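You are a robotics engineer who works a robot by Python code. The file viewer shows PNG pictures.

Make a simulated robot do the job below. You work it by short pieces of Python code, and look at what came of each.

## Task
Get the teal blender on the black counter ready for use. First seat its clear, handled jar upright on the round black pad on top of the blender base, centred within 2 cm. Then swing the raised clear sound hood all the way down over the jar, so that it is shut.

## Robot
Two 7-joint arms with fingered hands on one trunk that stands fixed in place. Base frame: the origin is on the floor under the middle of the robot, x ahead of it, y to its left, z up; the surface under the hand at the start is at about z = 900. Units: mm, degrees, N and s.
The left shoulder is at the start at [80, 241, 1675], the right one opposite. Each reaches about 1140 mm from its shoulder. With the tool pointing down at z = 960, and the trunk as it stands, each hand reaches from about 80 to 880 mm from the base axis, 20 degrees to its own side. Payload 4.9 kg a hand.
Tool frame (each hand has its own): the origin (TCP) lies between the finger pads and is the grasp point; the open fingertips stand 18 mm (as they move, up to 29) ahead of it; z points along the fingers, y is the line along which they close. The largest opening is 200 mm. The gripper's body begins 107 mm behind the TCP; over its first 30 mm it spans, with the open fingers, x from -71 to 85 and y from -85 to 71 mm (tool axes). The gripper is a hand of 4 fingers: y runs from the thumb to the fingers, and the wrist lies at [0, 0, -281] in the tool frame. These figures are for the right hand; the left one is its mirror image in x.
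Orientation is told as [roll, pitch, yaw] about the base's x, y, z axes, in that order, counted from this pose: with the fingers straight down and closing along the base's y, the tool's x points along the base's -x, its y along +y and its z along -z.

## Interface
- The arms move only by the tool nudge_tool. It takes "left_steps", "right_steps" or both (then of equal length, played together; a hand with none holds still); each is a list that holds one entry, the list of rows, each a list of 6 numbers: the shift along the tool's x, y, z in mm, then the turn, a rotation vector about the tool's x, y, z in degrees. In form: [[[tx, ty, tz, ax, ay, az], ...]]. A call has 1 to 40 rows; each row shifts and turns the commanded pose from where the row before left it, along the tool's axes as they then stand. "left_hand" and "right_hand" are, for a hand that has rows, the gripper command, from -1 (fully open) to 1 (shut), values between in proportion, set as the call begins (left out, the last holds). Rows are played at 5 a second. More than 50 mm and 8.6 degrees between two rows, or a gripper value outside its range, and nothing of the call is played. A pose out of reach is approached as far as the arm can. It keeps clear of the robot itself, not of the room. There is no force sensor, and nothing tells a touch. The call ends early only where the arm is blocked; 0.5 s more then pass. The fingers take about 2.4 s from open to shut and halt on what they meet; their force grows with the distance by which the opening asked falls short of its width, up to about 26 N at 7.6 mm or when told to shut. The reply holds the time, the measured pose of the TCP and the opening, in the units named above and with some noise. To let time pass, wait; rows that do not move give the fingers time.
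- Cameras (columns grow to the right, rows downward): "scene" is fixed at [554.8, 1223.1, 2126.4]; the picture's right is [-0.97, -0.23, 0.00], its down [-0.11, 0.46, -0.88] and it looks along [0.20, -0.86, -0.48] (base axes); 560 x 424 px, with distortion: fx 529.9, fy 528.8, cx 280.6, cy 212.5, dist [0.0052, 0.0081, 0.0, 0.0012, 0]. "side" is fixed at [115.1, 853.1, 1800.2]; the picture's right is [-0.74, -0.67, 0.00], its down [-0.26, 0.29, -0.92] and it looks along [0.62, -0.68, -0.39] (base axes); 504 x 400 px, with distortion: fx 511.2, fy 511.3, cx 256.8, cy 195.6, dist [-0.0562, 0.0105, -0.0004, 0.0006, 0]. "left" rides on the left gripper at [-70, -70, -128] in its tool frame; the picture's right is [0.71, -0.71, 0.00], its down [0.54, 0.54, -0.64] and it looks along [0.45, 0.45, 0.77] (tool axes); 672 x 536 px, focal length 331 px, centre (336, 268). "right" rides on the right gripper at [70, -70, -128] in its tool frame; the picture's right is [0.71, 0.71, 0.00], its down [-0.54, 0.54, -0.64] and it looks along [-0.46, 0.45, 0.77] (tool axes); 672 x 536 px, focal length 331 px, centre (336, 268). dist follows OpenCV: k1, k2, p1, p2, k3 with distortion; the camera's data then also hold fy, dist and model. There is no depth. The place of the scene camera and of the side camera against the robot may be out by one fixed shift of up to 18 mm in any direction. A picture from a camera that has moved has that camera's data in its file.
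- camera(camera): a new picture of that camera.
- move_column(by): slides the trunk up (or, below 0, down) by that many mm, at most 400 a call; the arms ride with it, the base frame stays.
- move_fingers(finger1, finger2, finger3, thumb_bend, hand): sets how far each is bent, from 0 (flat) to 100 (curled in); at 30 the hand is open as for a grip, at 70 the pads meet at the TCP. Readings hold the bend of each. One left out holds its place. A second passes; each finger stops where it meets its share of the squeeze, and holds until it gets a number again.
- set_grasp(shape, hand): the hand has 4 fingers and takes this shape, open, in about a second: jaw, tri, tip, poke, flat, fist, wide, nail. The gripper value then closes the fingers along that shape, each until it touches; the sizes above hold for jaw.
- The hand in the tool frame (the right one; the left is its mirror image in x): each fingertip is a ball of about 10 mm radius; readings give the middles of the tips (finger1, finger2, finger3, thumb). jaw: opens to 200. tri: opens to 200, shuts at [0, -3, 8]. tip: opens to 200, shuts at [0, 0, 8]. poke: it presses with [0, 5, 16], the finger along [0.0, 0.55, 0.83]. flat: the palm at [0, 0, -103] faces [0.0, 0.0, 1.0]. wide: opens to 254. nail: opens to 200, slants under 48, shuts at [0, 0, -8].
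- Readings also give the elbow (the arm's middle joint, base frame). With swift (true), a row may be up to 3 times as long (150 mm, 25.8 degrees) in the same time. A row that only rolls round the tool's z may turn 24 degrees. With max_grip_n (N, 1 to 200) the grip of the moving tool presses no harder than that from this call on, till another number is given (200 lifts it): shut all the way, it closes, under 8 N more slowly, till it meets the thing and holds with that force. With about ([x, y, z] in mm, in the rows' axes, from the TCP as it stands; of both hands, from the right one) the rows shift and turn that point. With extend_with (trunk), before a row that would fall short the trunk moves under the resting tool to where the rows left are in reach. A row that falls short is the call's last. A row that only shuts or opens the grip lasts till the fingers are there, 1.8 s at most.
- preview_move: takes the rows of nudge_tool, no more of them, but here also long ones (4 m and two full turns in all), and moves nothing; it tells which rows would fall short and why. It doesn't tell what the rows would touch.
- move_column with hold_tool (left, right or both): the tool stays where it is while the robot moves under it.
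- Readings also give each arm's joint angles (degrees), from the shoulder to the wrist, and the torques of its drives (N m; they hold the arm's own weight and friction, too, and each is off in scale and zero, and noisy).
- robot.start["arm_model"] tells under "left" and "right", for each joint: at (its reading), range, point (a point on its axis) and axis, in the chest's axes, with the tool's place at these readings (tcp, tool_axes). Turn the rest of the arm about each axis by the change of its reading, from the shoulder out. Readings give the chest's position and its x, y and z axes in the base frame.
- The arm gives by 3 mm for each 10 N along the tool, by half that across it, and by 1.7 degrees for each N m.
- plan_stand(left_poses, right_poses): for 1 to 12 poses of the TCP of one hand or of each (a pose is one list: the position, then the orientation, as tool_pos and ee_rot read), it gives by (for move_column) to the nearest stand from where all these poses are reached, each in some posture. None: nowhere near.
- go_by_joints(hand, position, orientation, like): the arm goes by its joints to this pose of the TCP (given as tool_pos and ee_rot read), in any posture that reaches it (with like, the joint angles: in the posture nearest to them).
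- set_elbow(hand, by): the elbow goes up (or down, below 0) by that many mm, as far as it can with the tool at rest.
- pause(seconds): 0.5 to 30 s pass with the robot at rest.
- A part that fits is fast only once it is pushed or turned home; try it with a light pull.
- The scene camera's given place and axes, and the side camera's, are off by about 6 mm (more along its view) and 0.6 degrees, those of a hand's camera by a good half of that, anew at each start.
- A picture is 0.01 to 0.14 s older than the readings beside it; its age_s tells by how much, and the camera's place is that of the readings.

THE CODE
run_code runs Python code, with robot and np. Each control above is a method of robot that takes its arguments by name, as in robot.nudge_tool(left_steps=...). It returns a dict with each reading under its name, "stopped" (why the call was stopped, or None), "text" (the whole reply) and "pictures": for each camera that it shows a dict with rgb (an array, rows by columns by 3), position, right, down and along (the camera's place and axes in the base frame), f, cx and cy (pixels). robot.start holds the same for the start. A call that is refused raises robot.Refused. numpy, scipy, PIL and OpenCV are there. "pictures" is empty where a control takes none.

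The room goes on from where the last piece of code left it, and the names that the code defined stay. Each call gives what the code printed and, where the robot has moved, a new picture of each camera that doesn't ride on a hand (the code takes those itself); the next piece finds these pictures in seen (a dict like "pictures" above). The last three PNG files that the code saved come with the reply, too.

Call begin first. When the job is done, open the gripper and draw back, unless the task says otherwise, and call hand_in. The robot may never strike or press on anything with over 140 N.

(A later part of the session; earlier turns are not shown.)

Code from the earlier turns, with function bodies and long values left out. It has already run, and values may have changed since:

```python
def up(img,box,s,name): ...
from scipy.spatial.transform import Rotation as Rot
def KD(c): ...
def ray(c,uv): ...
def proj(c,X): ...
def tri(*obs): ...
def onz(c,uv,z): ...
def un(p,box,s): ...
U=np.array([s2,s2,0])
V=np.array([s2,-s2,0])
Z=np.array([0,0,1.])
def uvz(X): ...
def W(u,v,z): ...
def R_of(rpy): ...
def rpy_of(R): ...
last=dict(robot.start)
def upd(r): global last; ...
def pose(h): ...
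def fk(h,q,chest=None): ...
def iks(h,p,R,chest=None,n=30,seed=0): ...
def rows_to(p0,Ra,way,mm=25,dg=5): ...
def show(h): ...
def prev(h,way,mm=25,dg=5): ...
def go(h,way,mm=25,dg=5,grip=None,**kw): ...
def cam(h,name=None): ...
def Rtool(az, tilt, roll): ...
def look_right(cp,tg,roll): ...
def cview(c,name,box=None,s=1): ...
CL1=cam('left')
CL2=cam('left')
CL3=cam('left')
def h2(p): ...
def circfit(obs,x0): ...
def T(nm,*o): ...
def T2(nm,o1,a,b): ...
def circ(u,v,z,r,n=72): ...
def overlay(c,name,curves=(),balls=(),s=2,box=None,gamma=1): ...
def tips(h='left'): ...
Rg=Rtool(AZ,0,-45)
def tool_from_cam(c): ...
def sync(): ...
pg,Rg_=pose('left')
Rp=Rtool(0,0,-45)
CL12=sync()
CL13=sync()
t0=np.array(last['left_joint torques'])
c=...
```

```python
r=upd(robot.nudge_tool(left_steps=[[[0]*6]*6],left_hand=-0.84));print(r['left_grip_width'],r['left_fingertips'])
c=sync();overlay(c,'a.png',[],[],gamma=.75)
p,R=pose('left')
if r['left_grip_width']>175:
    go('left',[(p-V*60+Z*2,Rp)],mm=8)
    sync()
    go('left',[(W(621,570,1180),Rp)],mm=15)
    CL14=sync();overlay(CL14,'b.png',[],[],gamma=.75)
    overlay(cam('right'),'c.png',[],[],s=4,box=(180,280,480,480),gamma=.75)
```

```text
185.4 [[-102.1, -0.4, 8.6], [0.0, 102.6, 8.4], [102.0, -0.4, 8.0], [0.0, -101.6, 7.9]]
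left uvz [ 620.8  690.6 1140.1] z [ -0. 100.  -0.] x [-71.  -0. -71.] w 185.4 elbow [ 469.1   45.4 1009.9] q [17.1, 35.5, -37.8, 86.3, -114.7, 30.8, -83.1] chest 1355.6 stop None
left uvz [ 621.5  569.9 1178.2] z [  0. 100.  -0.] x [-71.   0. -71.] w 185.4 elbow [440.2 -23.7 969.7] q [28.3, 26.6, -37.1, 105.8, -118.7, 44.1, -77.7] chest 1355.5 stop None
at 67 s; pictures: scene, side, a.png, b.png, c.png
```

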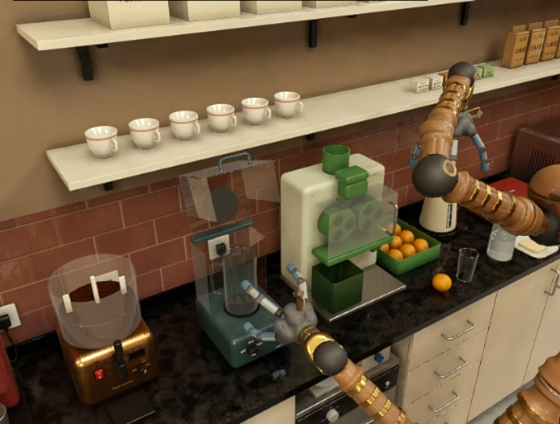

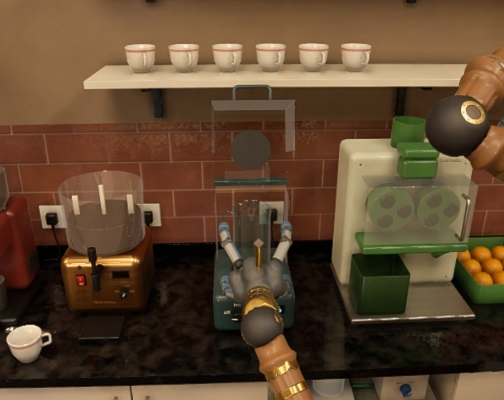

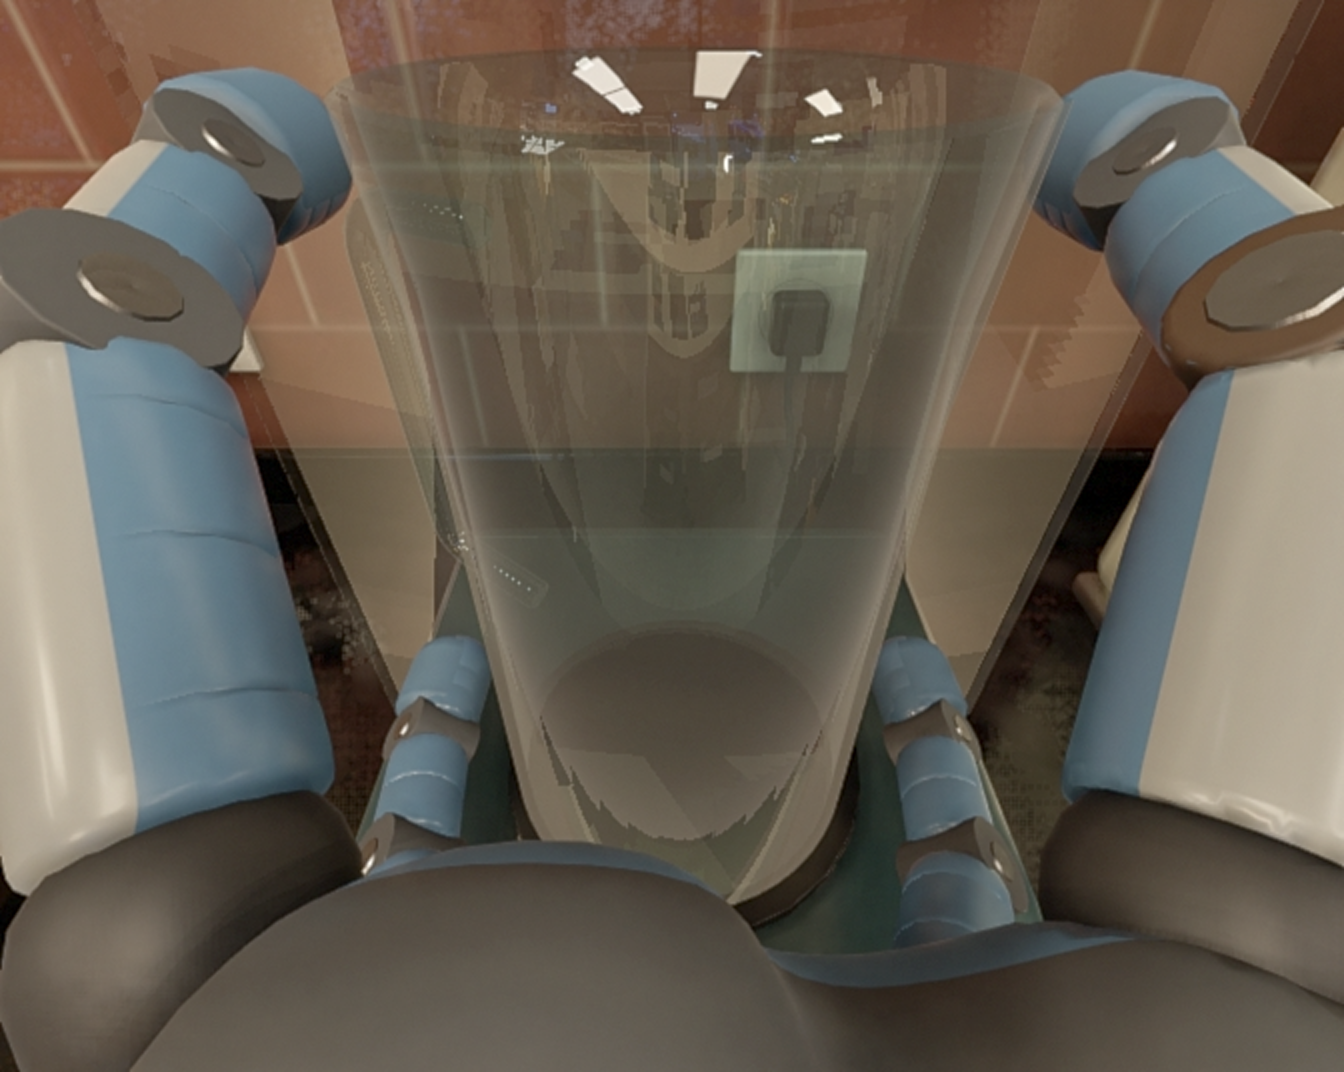

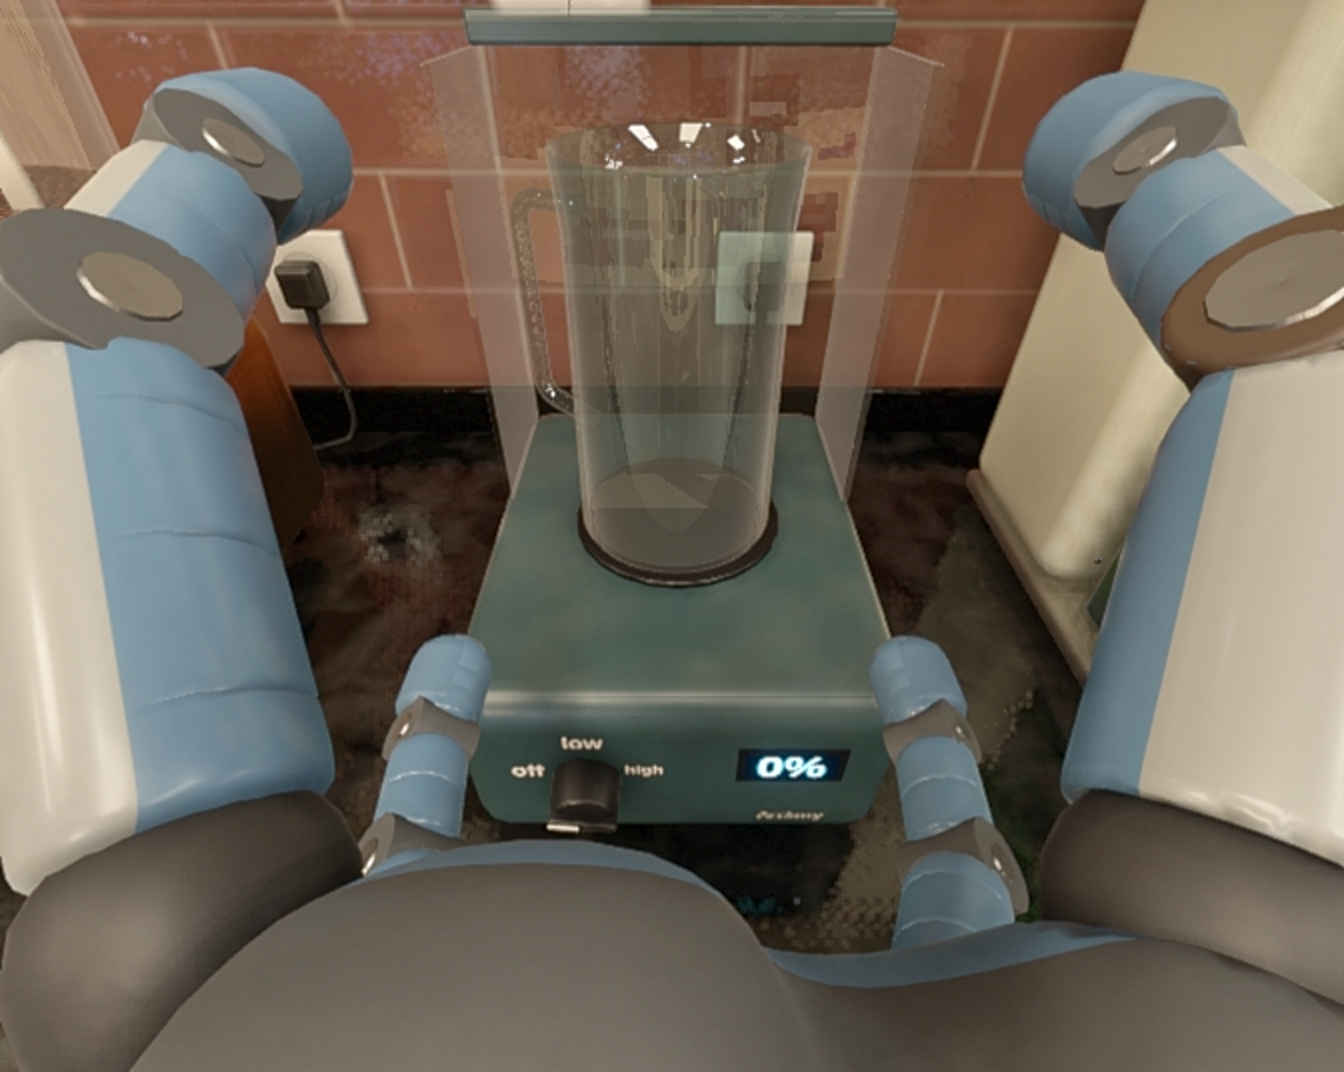

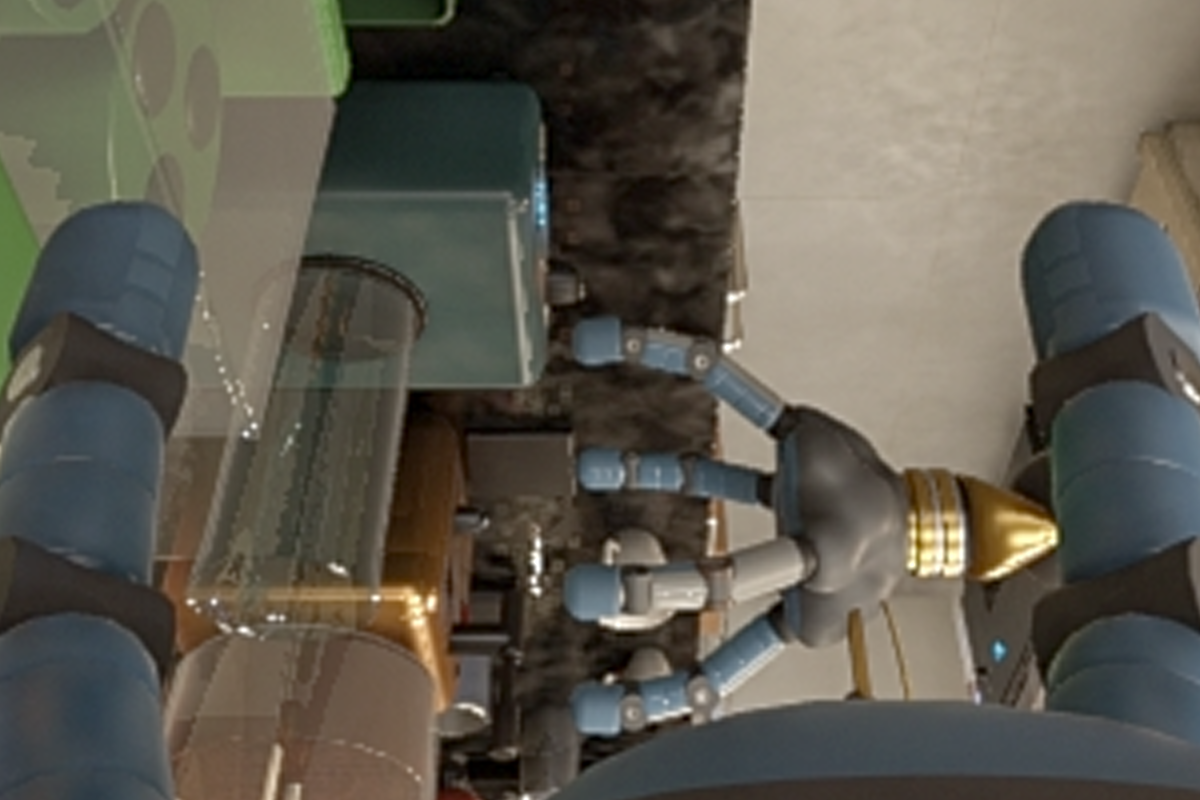

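```python
go('left',[(W(621,510,1270),Rp)],mm=20)
upd(robot.move_column(by=320))
H1=sync();show('left');overlay(H1,'a.png',gamma=.8)
go('left',[(W(621,590,1700),Rtool(0,10,-45))],mm=20)
H2=sync();overlay(H2,'b.png',gamma=.8)
go('left',[(W(790,590,1640),Rtool(-22,0,-45))],mm=20,dg=4)
H3=sync();overlay(H3,'c.png',gamma=.8)
```

```text
left uvz [ 620.5  509.8 1271.8] z [  0. 100.  -0.] x [-71.   0. -71.] w 185.4 elbow [469.  -32.3 987.2] q [31.7, 30.2, -34.2, 116.5, -121.2, 54.0, -66.0] chest 1355.5 stop None
left uvz [ 620.7  510.1 1591. ] z [ -0. 100.  -0.] x [-71.  -0. -71.] w 185.4 elbow [ 464.3  -29.  1304.3] q [30.9, 29.7, -33.2, 116.7, -121.3, 54.6, -66.3] chest 1673.7 stop None
left uvz [ 622.   591.8 1698.9] z [  1.  99. -17.] x [-70. -12. -70.] w 185.4 elbow [ 564.    53.9 1425.9] q [22.1, 52.2, -32.3, 107.1, -128.3, 64.7, -48.0] chest 1674.6 stop None
left uvz [ 790.1  589.9 1642.7] z [-37.  93.  -0.] x [-66. -26. -71.] w 185.4 elbow [ 598.8   64.8 1500.2] q [21.1, 62.0, -21.2, 57.6, -79.1, 70.4, -107.2] chest 1675.1 stop None
at 79 s; pictures: scene, side, a.png, b.png, c.png
```

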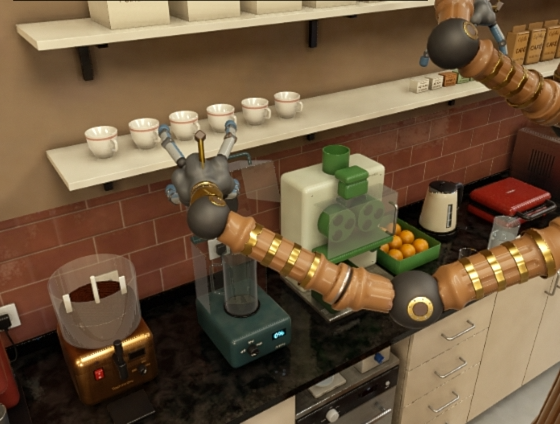

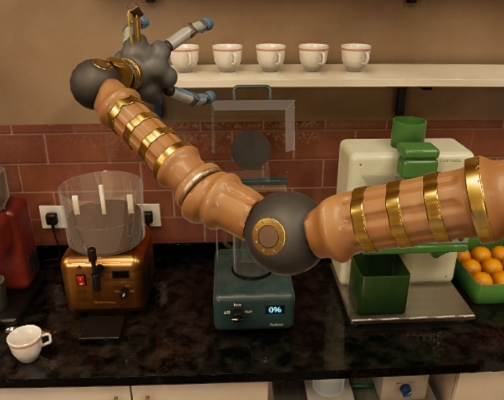

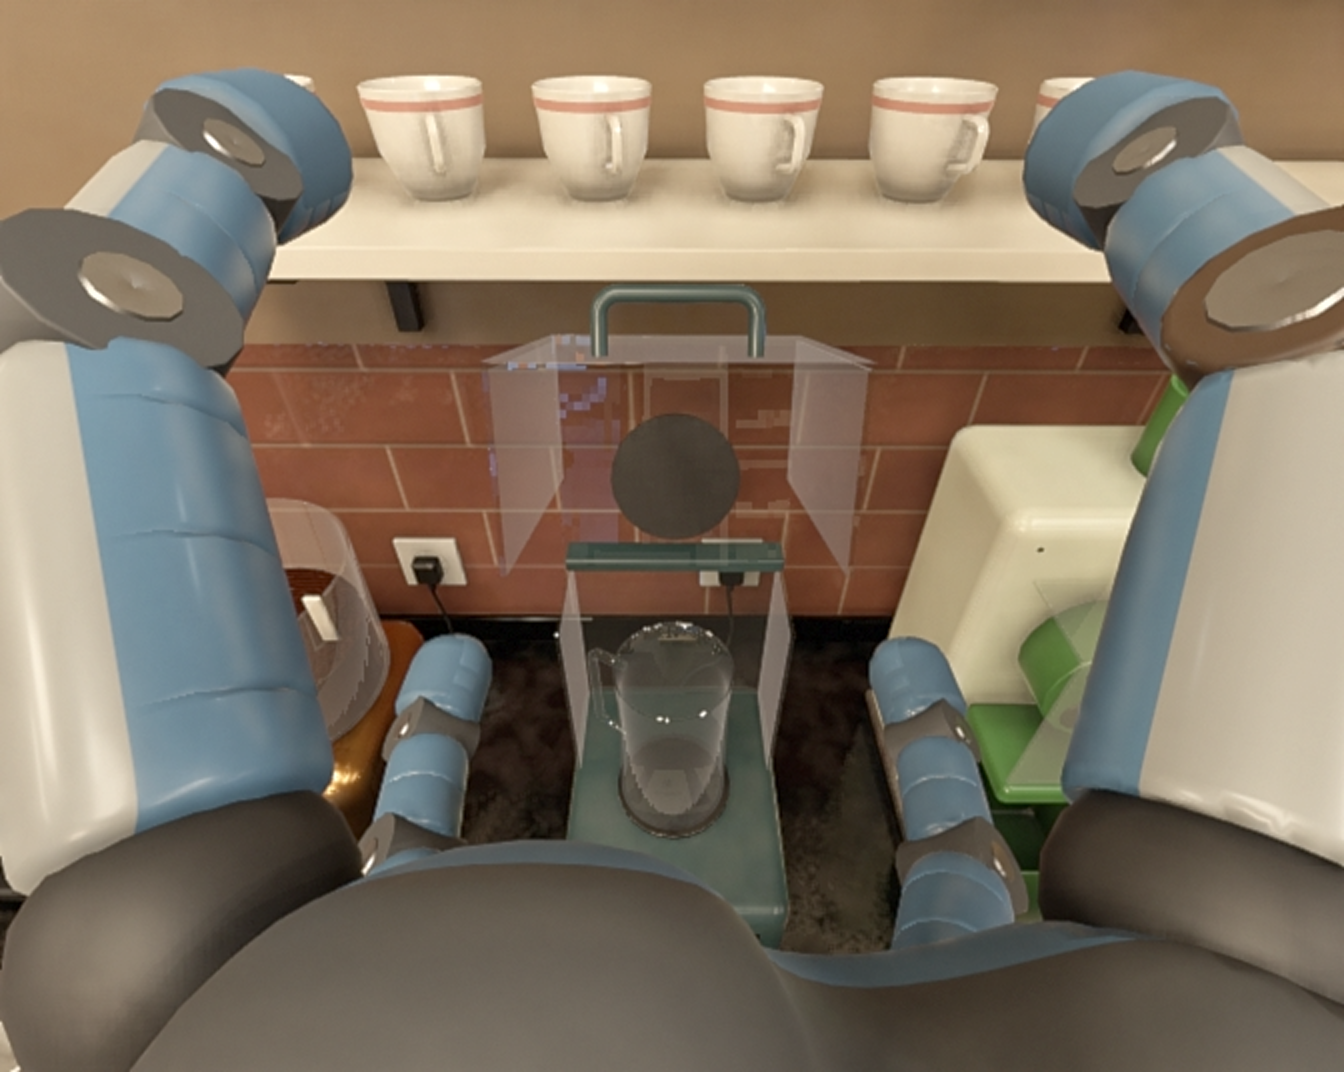

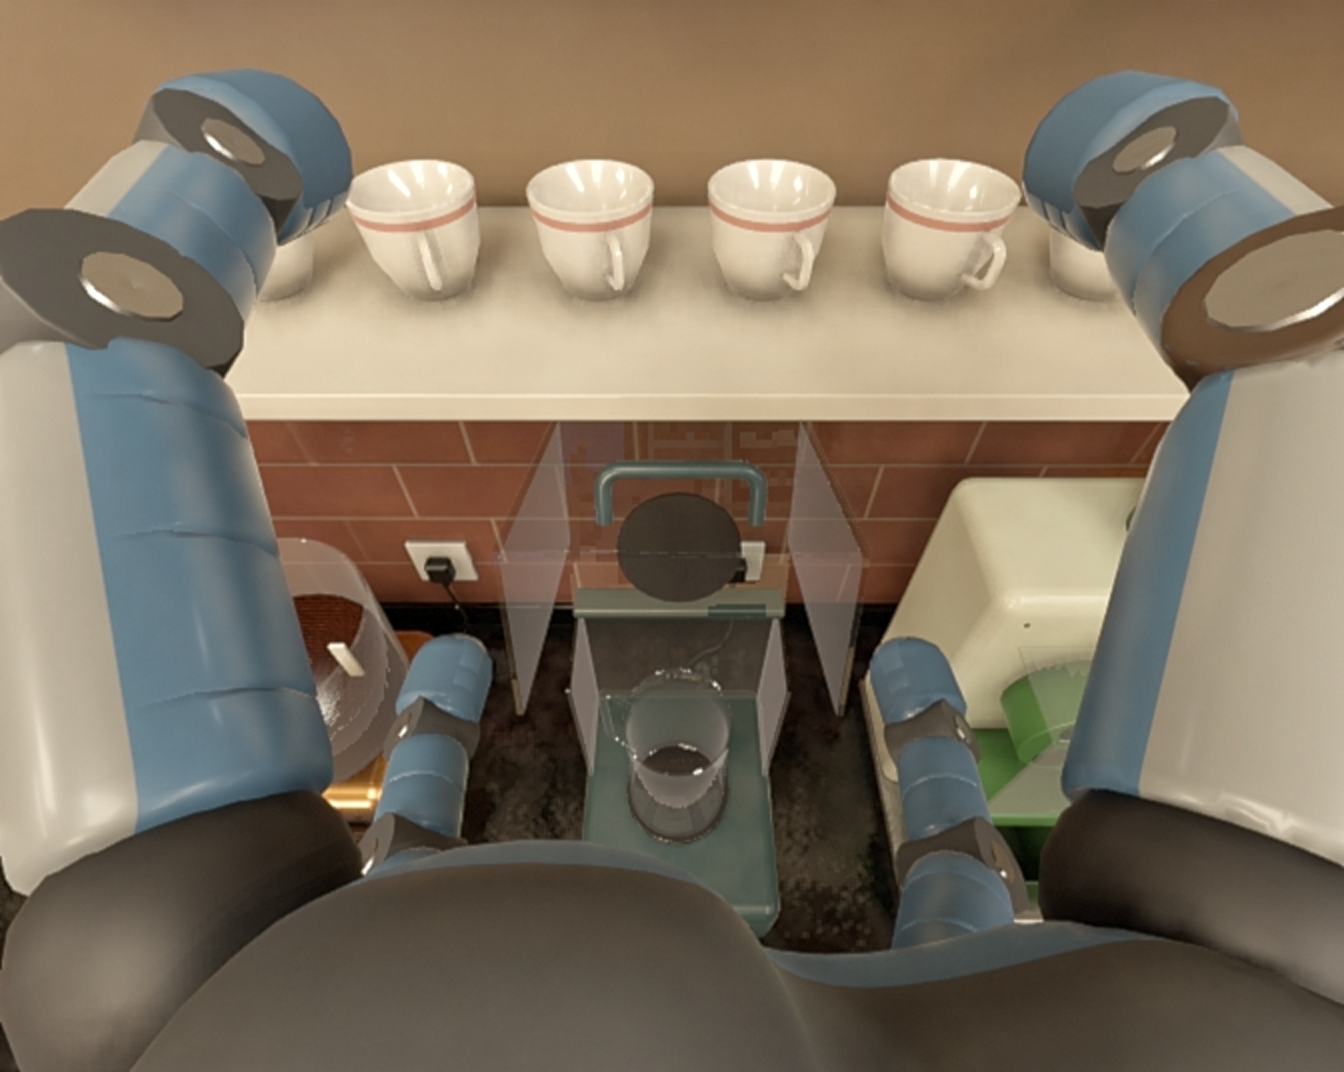

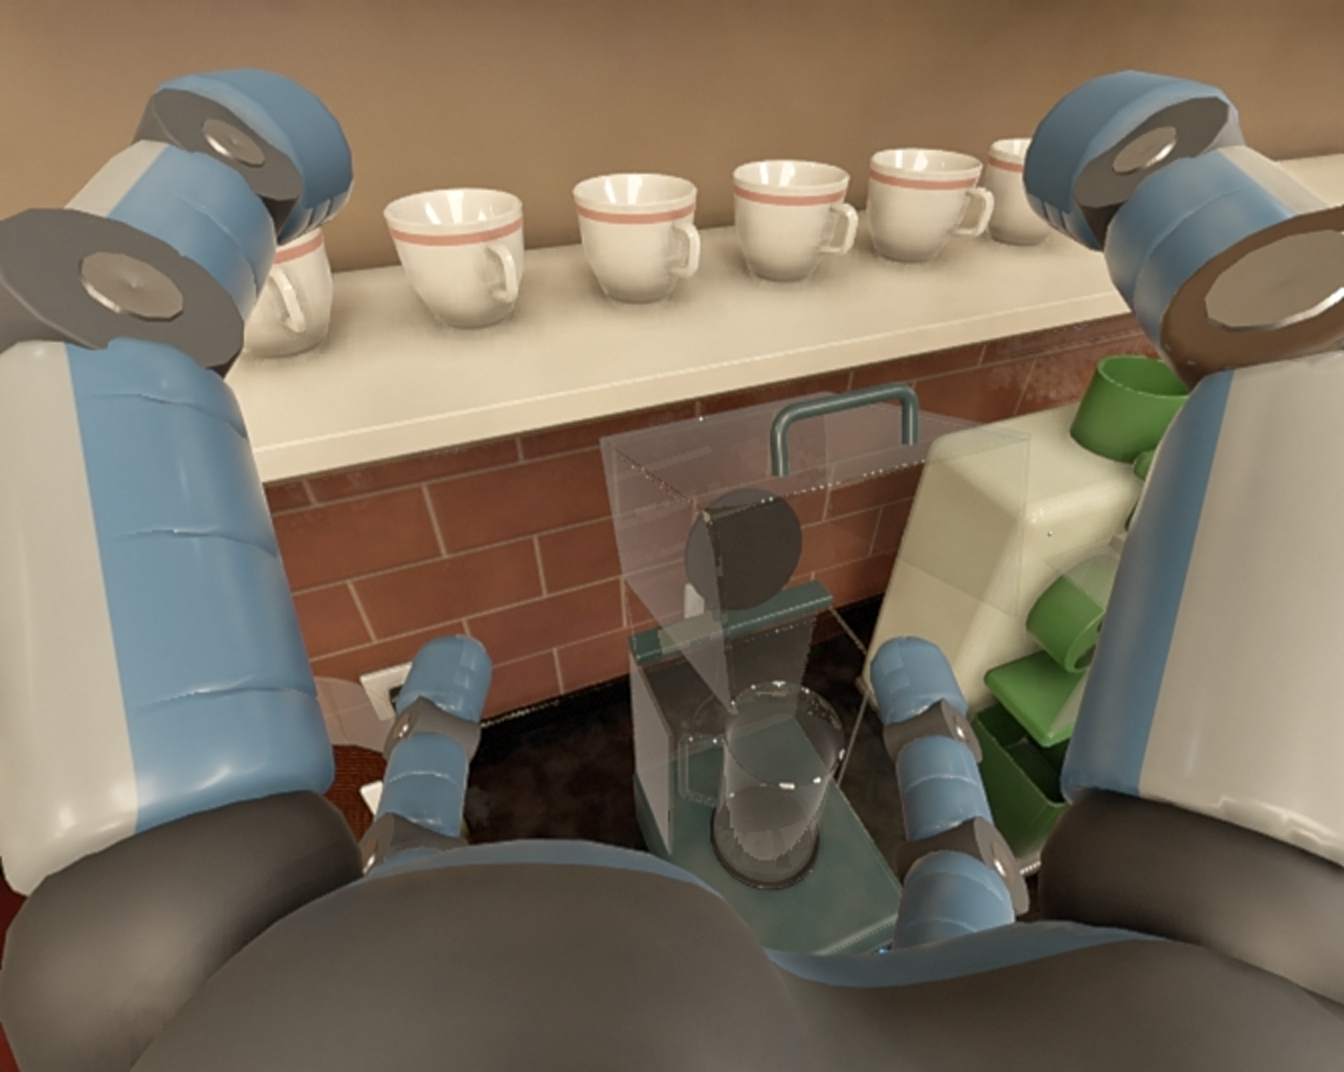

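```python
G={}
G['barL']=T('bar cornerL',(H1,(604,298)),(H2,(608,474)),(H3,(785,414)),(CL1,(639,186)))
G['barR']=T('bar cornerR',(H1,(752,298)),(H2,(755,474)),(H3,(906,394)),(CL1,(772,185)))
G['barM']=T('bar mid',(H1,(678,293)),(H2,(681,469)),(H3,(848,399)),(CL1,(705,181)))
G['postL']=T('postL',(H1,(600,355)),(H2,(604,522)),(H3,(781,473)),(CL1,(636,238)))
G['postR']=T('postR',(H1,(756,355)),(H2,(756,522)),(H3,(909,442)),(CL1,(773,238)))
G['FL']=T('FL',(H1,(483,361)),(H2,(494,551)),(H3,(705,513)),(CL1,(537,251)))
G['FR']=T('FR',(H1,(874,361)),(H2,(868,551)),(H3,(1030,433)),(CL1,(877,249)))
G['BL']=T('BL',(H1,(553,336)),(H3,(600,438)),(CL1,(581,194)))
G['lowL']=T('lowL',(H1,(504,575)),(H2,(520,713)),(H3,(727,711)),(CL1,(561,430)),(CL2,(519,222)))
G['lowR']=T('lowR',(H1,(849,575)),(H2,(841,713)),(H3,(1022,617)),(CL1,(845,429)),(CL2,(902,222)))
G['backL']=T('backL',(H1,(563,478)),(H2,(570,543)),(CL1,(592,333)),(CL2,(570,167)))
G['hL']=T('hingeL',(H1,(567,557)),(H2,(574,602)),(H3,(633,650)),(CL14,(466,26)),(CL3,(550,66)))
G['hR']=T('hingeR',(H1,(783,557)),(H2,(785,602)),(H3,(826,594)),(CL14,(896,26)),(CL3,(856,66)))
T('disc',(H1,(675,476)),(H2,(679,546)),(H3,(744,548)),(CL2,(701,157)))
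T('shelf edge top',(H1,(675,250)),(H2,(679,394)));T('shelf edge bot',(H1,(675,280)),(H2,(679,420)))
T('cup',(H1,(591,84)),(H2,(590,186)),(H3,(635,188)))
overlay(H3,'a.png',s=5,box=(280,180,540,380),gamma=.8)
```

```text
bar cornerL [ 658.7  749.2 1555.8] [0.8 0.7 1.8 0.9]
bar cornerR [ 576.   750.2 1554.3] [0.3 0.4 0.9 0.6]
bar mid [ 617.5  750.3 1557.8] [0.4 0.8 0.6 0.5]
postL [ 662.4  739.9 1525.5] [0.4 1.1 0.4 1. ]
postR [ 572.8  740.4 1525.1] [0.6 1.  0.3 0.7]
FL [ 721.9  712.5 1533.6] [1.  1.3 1.  0.6]
FR [ 514.6  707.9 1537. ] [0.3 1.9 0.7 1.5]
BL [ 720.2  920.3 1459.6] [1.1 0.4 1.4]
lowL [ 720.9  672.2 1416.8] [1.  2.2 2.  2.1 2.4]
lowR [ 516.2  664.9 1423.6] [0.7 2.5 3.2 2.2 2.5]
backL [ 717.2  866.6 1351.7] [0.7 0.6 0.9 0.2]
hingeL [ 722.8  862.8 1260.5] [0.5 2.1 2.4 3.  2. ]
hingeR [ 510.1  862.9 1259.6] [1.9 2.1 2.3 1.1 1.3]
disc [ 617.5  851.8 1364.7] [1.2 1.2 1.1 2.2]
shelf edge top [ 619.   813.8 1561.3] [0.2 0.2]
shelf edge bot [ 618.9  809.3 1544.3] [0.2 0.2]
cup [ 677.5  936.9 1634.9] [0.5 0.5 0.3]
at 79 s; pictures: a.png
```

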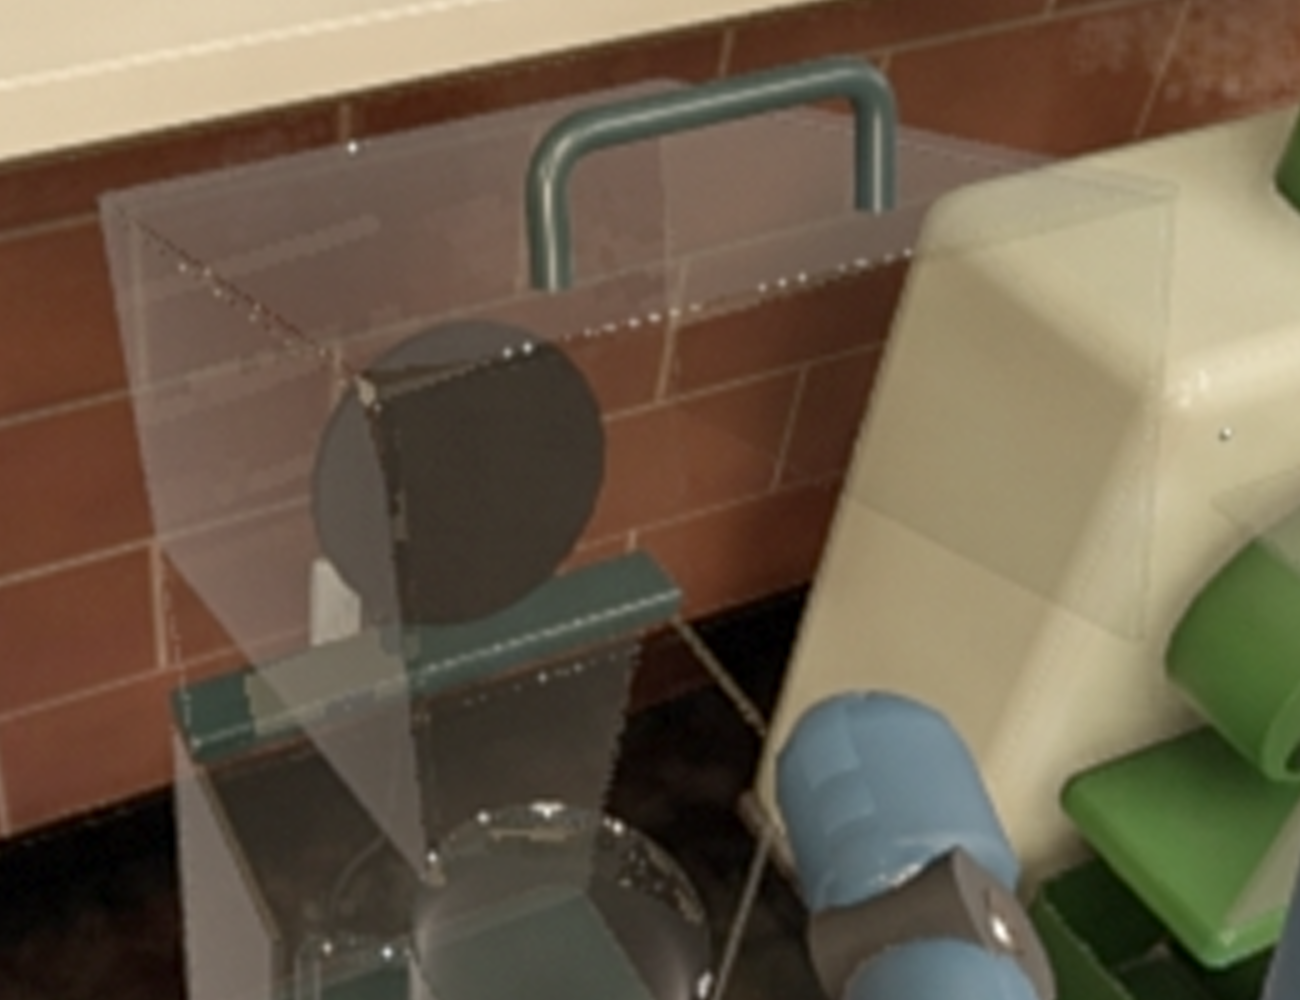

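```python
go('left',[(W(620,500,1600),Rp),(W(520,520,1450),Rp)],mm=25,dg=4)
r=upd(robot.nudge_tool(left_steps=[[[0]*6]],left_hand=0.78,max_grip_n=10));print(r['left_grip_width'],r['left_bend'],r['left_fingertips'])
c=sync();overlay(c,'a.png',gamma=.8)
cr=cam('right');uv=proj(cr,pose('left')[0])[0];print(uv)
x,y=int(uv[0]),int(uv[1])
overlay(cr,'b.png',[],[(t,10) for t in tips()],s=7,box=(x-40,y-70,x+130,y+70),gamma=.8)
HV,HZ=861.5,1260.5
bar0=np.array([750.3,1557.8]);Rad=np.hypot(bar0[0]-HV,bar0[1]-HZ);al0=np.degrees(np.arctan2(bar0[1]-HZ,HV-bar0[0]));print(Rad,al0)
def barpos(al,u=620.5,rad=None):
    rad=rad or Rad
    return W(u,HV-rad*np.cos(np.radians(al)),HZ+rad*np.sin(np.radians(al)))
def Rh(tilt,yaw=0):
    # tilt about the bar, after a yaw about the hand's own up axis
    return Rot.from_rotvec(U*np.radians(tilt)).as_matrix()@Rtool(yaw,0,-45)
print(uvz(Rh(60,10)[:,2])*100)
for tilt,yaw in [(60,0),(65,0),(65,10),(70,15)]:
    for cz in [1675,1760]:
        so=iks('left',barpos(al0),Rh(tilt,yaw),[6.7,.6,cz],n=6)
        print(tilt,yaw,cz,[(round(m),q,uvz(e)) for m,q,e in so[:1]])
for cz in [1675,1760]:
    so=iks('left',barpos(al0-109),Rh(35,0),[6.7,.6,cz],n=6);print('end',cz,[(round(m),q,uvz(e)) for m,q,e in so[:1]])
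```

```text
left uvz [ 518.7  516.9 1449.9] z [ -0. 100.   0.] x [-71.  -0. -71.] w 185.4 elbow [ 314.6  -58.8 1238.9] q [28.3, 8.7, -36.4, 119.9, -125.6, 47.9, -81.9] chest 1674.1 stop None
21.4 [66.0, 67.0, 67.0, 66.0] [[-19.1, -0.1, 8.8], [-0.3, 19.2, 6.9], [19.0, 0.5, 7.4], [-0.3, -20.5, 7.4]]
[353.8 366.1]
317.4157053455295 69.49254632218867
[ 17.4  49.2 -85.3]
60 0 1675 [(32, array([  2.4,  91.9, -69.5,  41.6,  79.5, -75.1, 127.7]), array([ 529.4,  216.9, 1704.7]))]
60 0 1760 [(26, array([-13.2,  71.2,  -8.8,  45.6,  21.4, -88.7, 112.9]), array([ 451.6,  260.5, 1654.6]))]
65 0 1675 [(26, array([ -5.7,  91.8, -56.6,  28.4,  66.9, -82.6, 120.7]), array([ 483. ,  253.3, 1712.2]))]
65 0 1760 [(31, array([ -6.8,  80.1, -38.1,  35.3,  46.5, -83.8, 119.5]), array([ 482.9,  252.5, 1715.5]))]
65 10 1675 [(23, array([-11.2,  81.4, -27. ,  41.4,  26.7, -91.6, 122.3]), array([ 460.2,  268.8, 1645.2]))]
65 10 1760 [(32, array([ -4.1,  78.3, -48. ,  45.8,  43.2, -83.4, 129.8]), array([ 494.4,  241.4, 1697.2]))]
70 15 1675 [(24, array([-31.6,  85.8,  34.1,  34. , 140.5,  89. , -76.1]), array([ 353.5,  317.1, 1676.7]))]
70 15 1760 [(26, array([-13.6,  76.7, -28.1,  39.7,  19.2, -89.1, 123.2]), array([ 441.7,  274.8, 1693. ]))]
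end 1675 [(59, array([ 23.6,  33.5, -57.5,  61.1,  60. , -32.7,  95.3]), array([ 461.5,   15.5, 1314.7]))]
end 1760 [(39, array([  18.6,   42.6,  -78.1,   40.7,  -71.5,   16.4, -114.1]), array([ 485.6,   59.9, 1436.8]))]
at 87 s; pictures: scene, side, a.png, b.png
```

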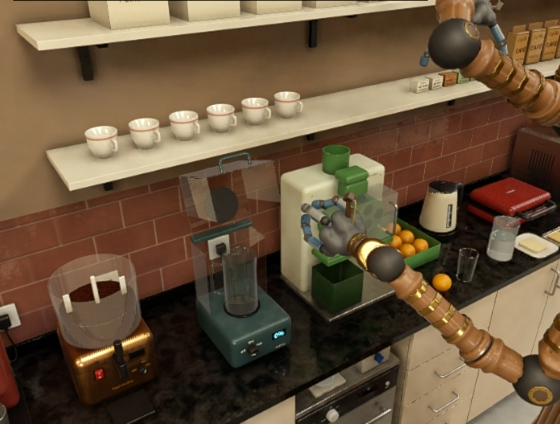

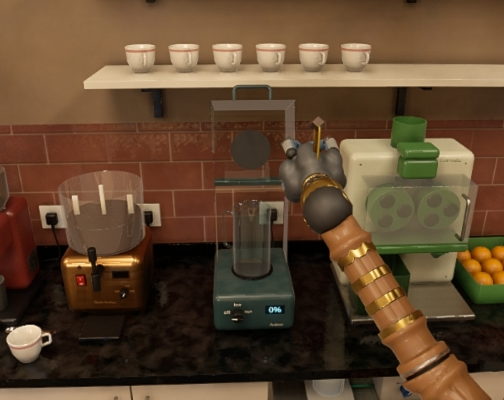

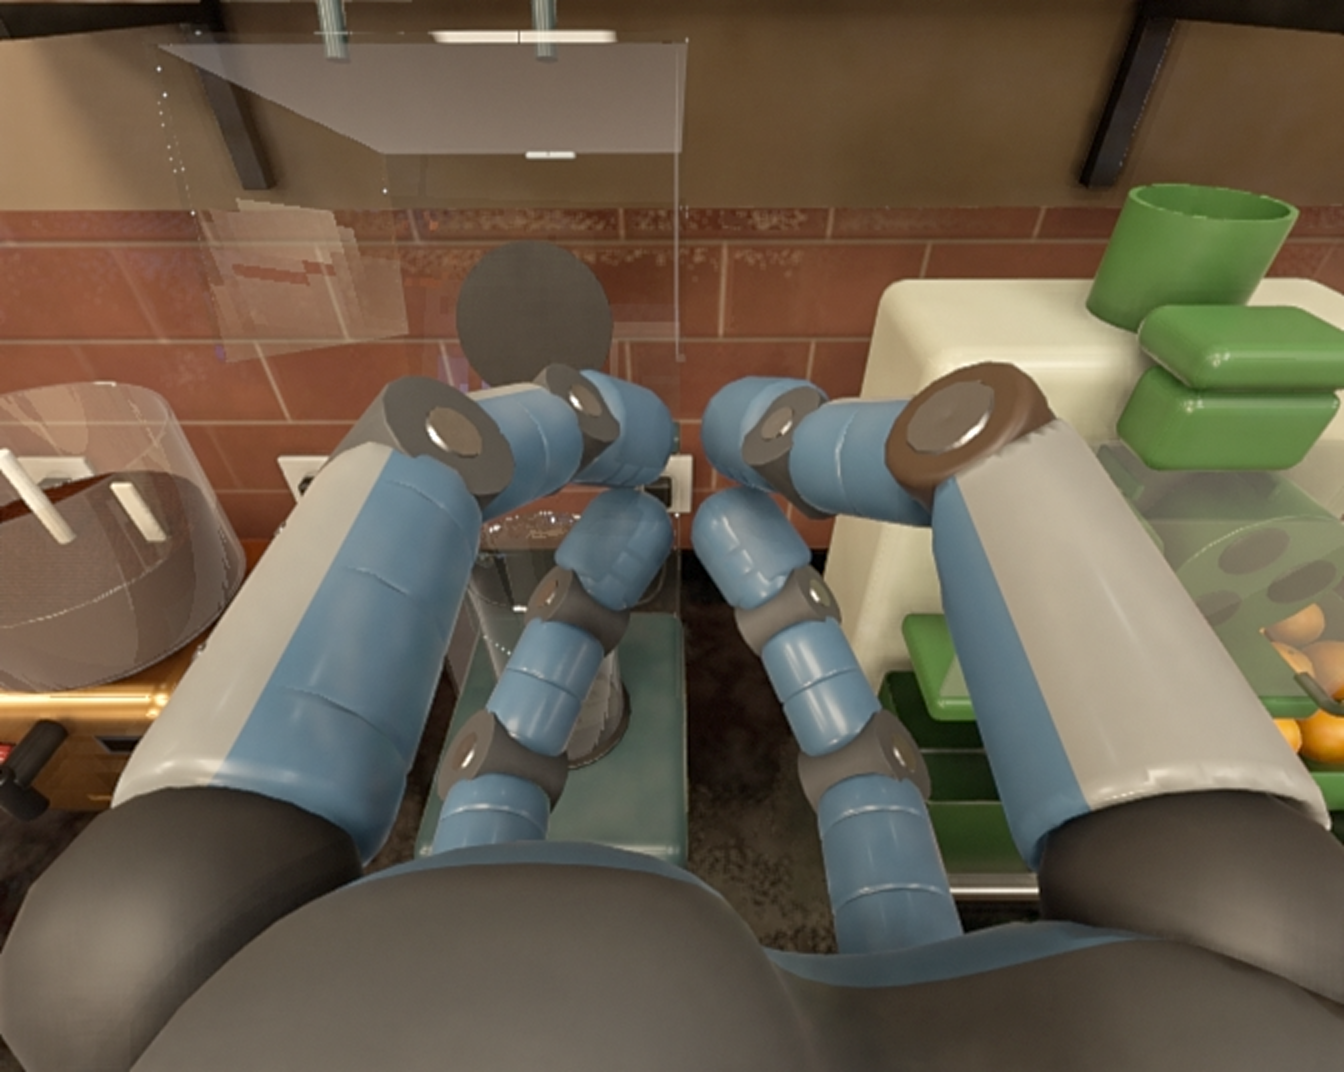

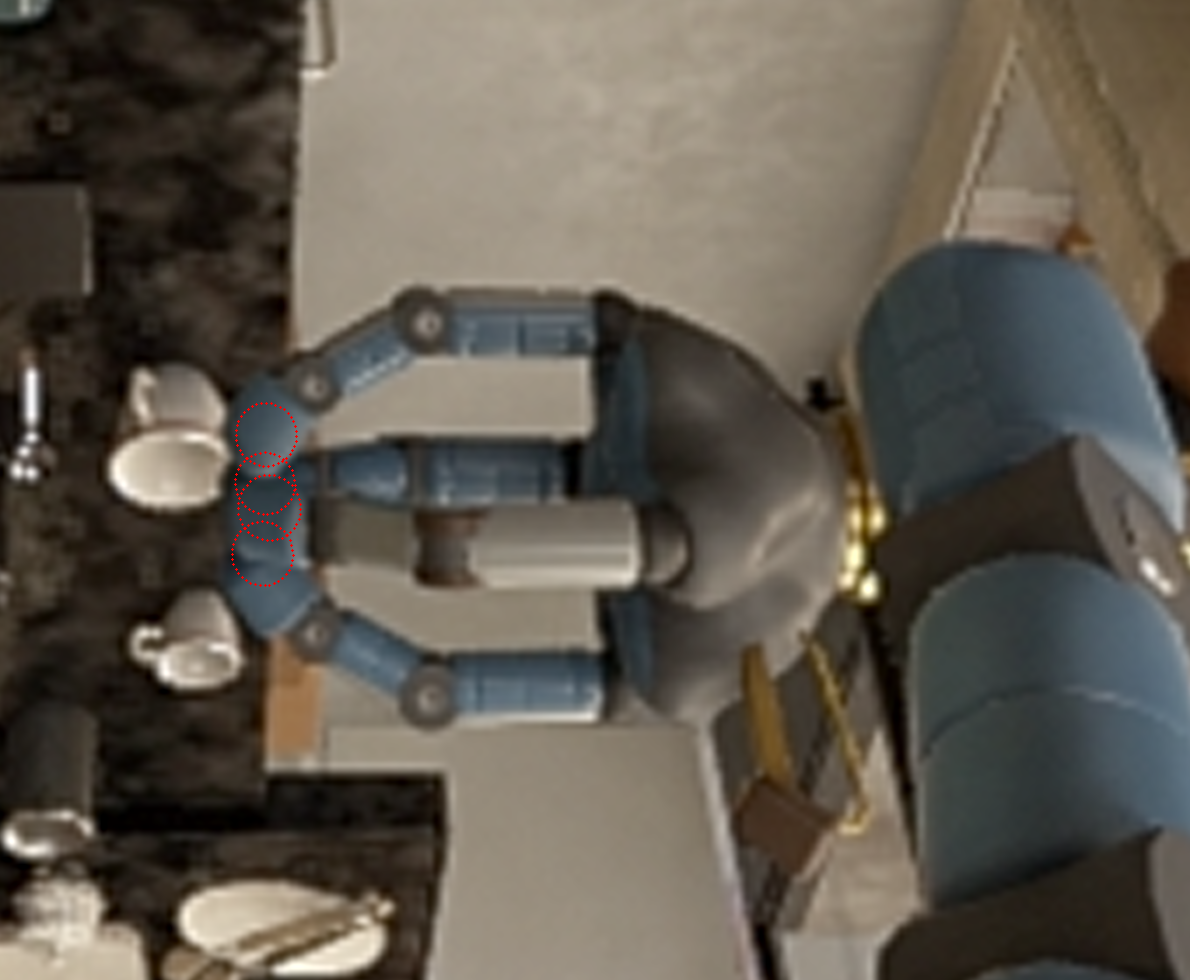

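```python
upd(robot.move_column(by=45));sync()
TL=62;Rb=Rh(TL,0)
B=barpos(al0,u=621.5)
way=[(W(600,540,1620),Rh(15)),(W(621.5,640,1650),Rh(45)),(B-Rb[:,2]*65,Rb)]
prev('left',way+[(B-Rb[:,2]*5,Rb)],mm=20,dg=4)
```

```text
every row is in reach
left fingertips at the last pose, as now bent (base frame): [[989.0, -92.0, 1562.0], [971.0, -74.0, 1548.0], [950.0, -95.0, 1548.0], [968.0, -112.0, 1562.0]]
at 88 s; pictures: scene, side
```

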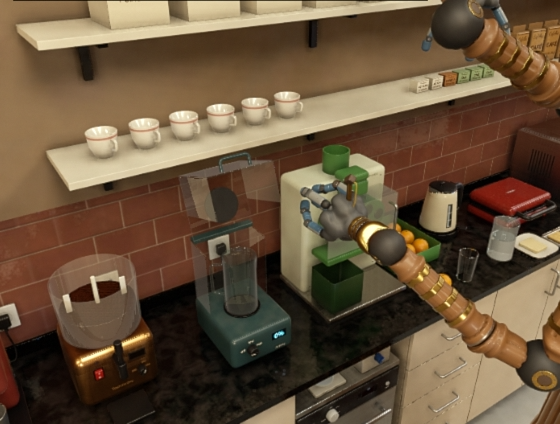

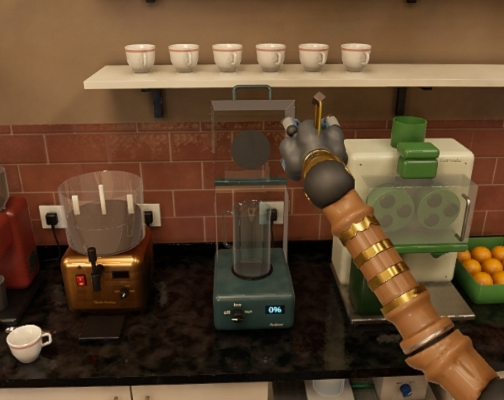

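```python
go('left',way,mm=20,dg=4,grip=0.56)
H4=sync();show('left');print(last['left_fingertips'])
def barline(al,rad=None): return np.array([barpos(al,u,rad) for u in np.linspace(576,659,25)])
overlay(H4,'a.png',[barline(al0)],[],gamma=.8)
p,R=pose('left');print('bar in tool',Rtool(0,TL,0).T@(B-p))
cr=cam('right');uv=proj(cr,pose('left')[0])[0];print(uv)
overlay(cr,'b.png',[],[],s=2,gamma=.8)
```

```text
left uvz [ 618.7  719.8 1614.3] z [ -0.  47. -88.] x [-70. -63. -33.] w 43.8 elbow [ 527.   219.3 1684.2] q [0.4, 81.4, -40.4, 52.2, -127.7, 92.3, -53.0] chest 1719.1 stop None
left uvz [ 618.5  719.9 1614.3] z [ -1.  47. -88.] x [-71. -63. -33.] w 43.8 elbow [ 527.   219.3 1684.2] q [0.4, 81.4, -40.4, 52.2, -127.7, 92.3, -53.0] chest 1719.1 stop None
[[-32.3, 0.8, 8.2], [0.2, 31.3, 8.1], [31.7, 0.1, 9.4], [-1.0, -31.5, 7.9]]
bar in tool [-0.3  3.  64.2]
[264.6 438.5]
at 93 s; pictures: scene, side, a.png, b.png
```

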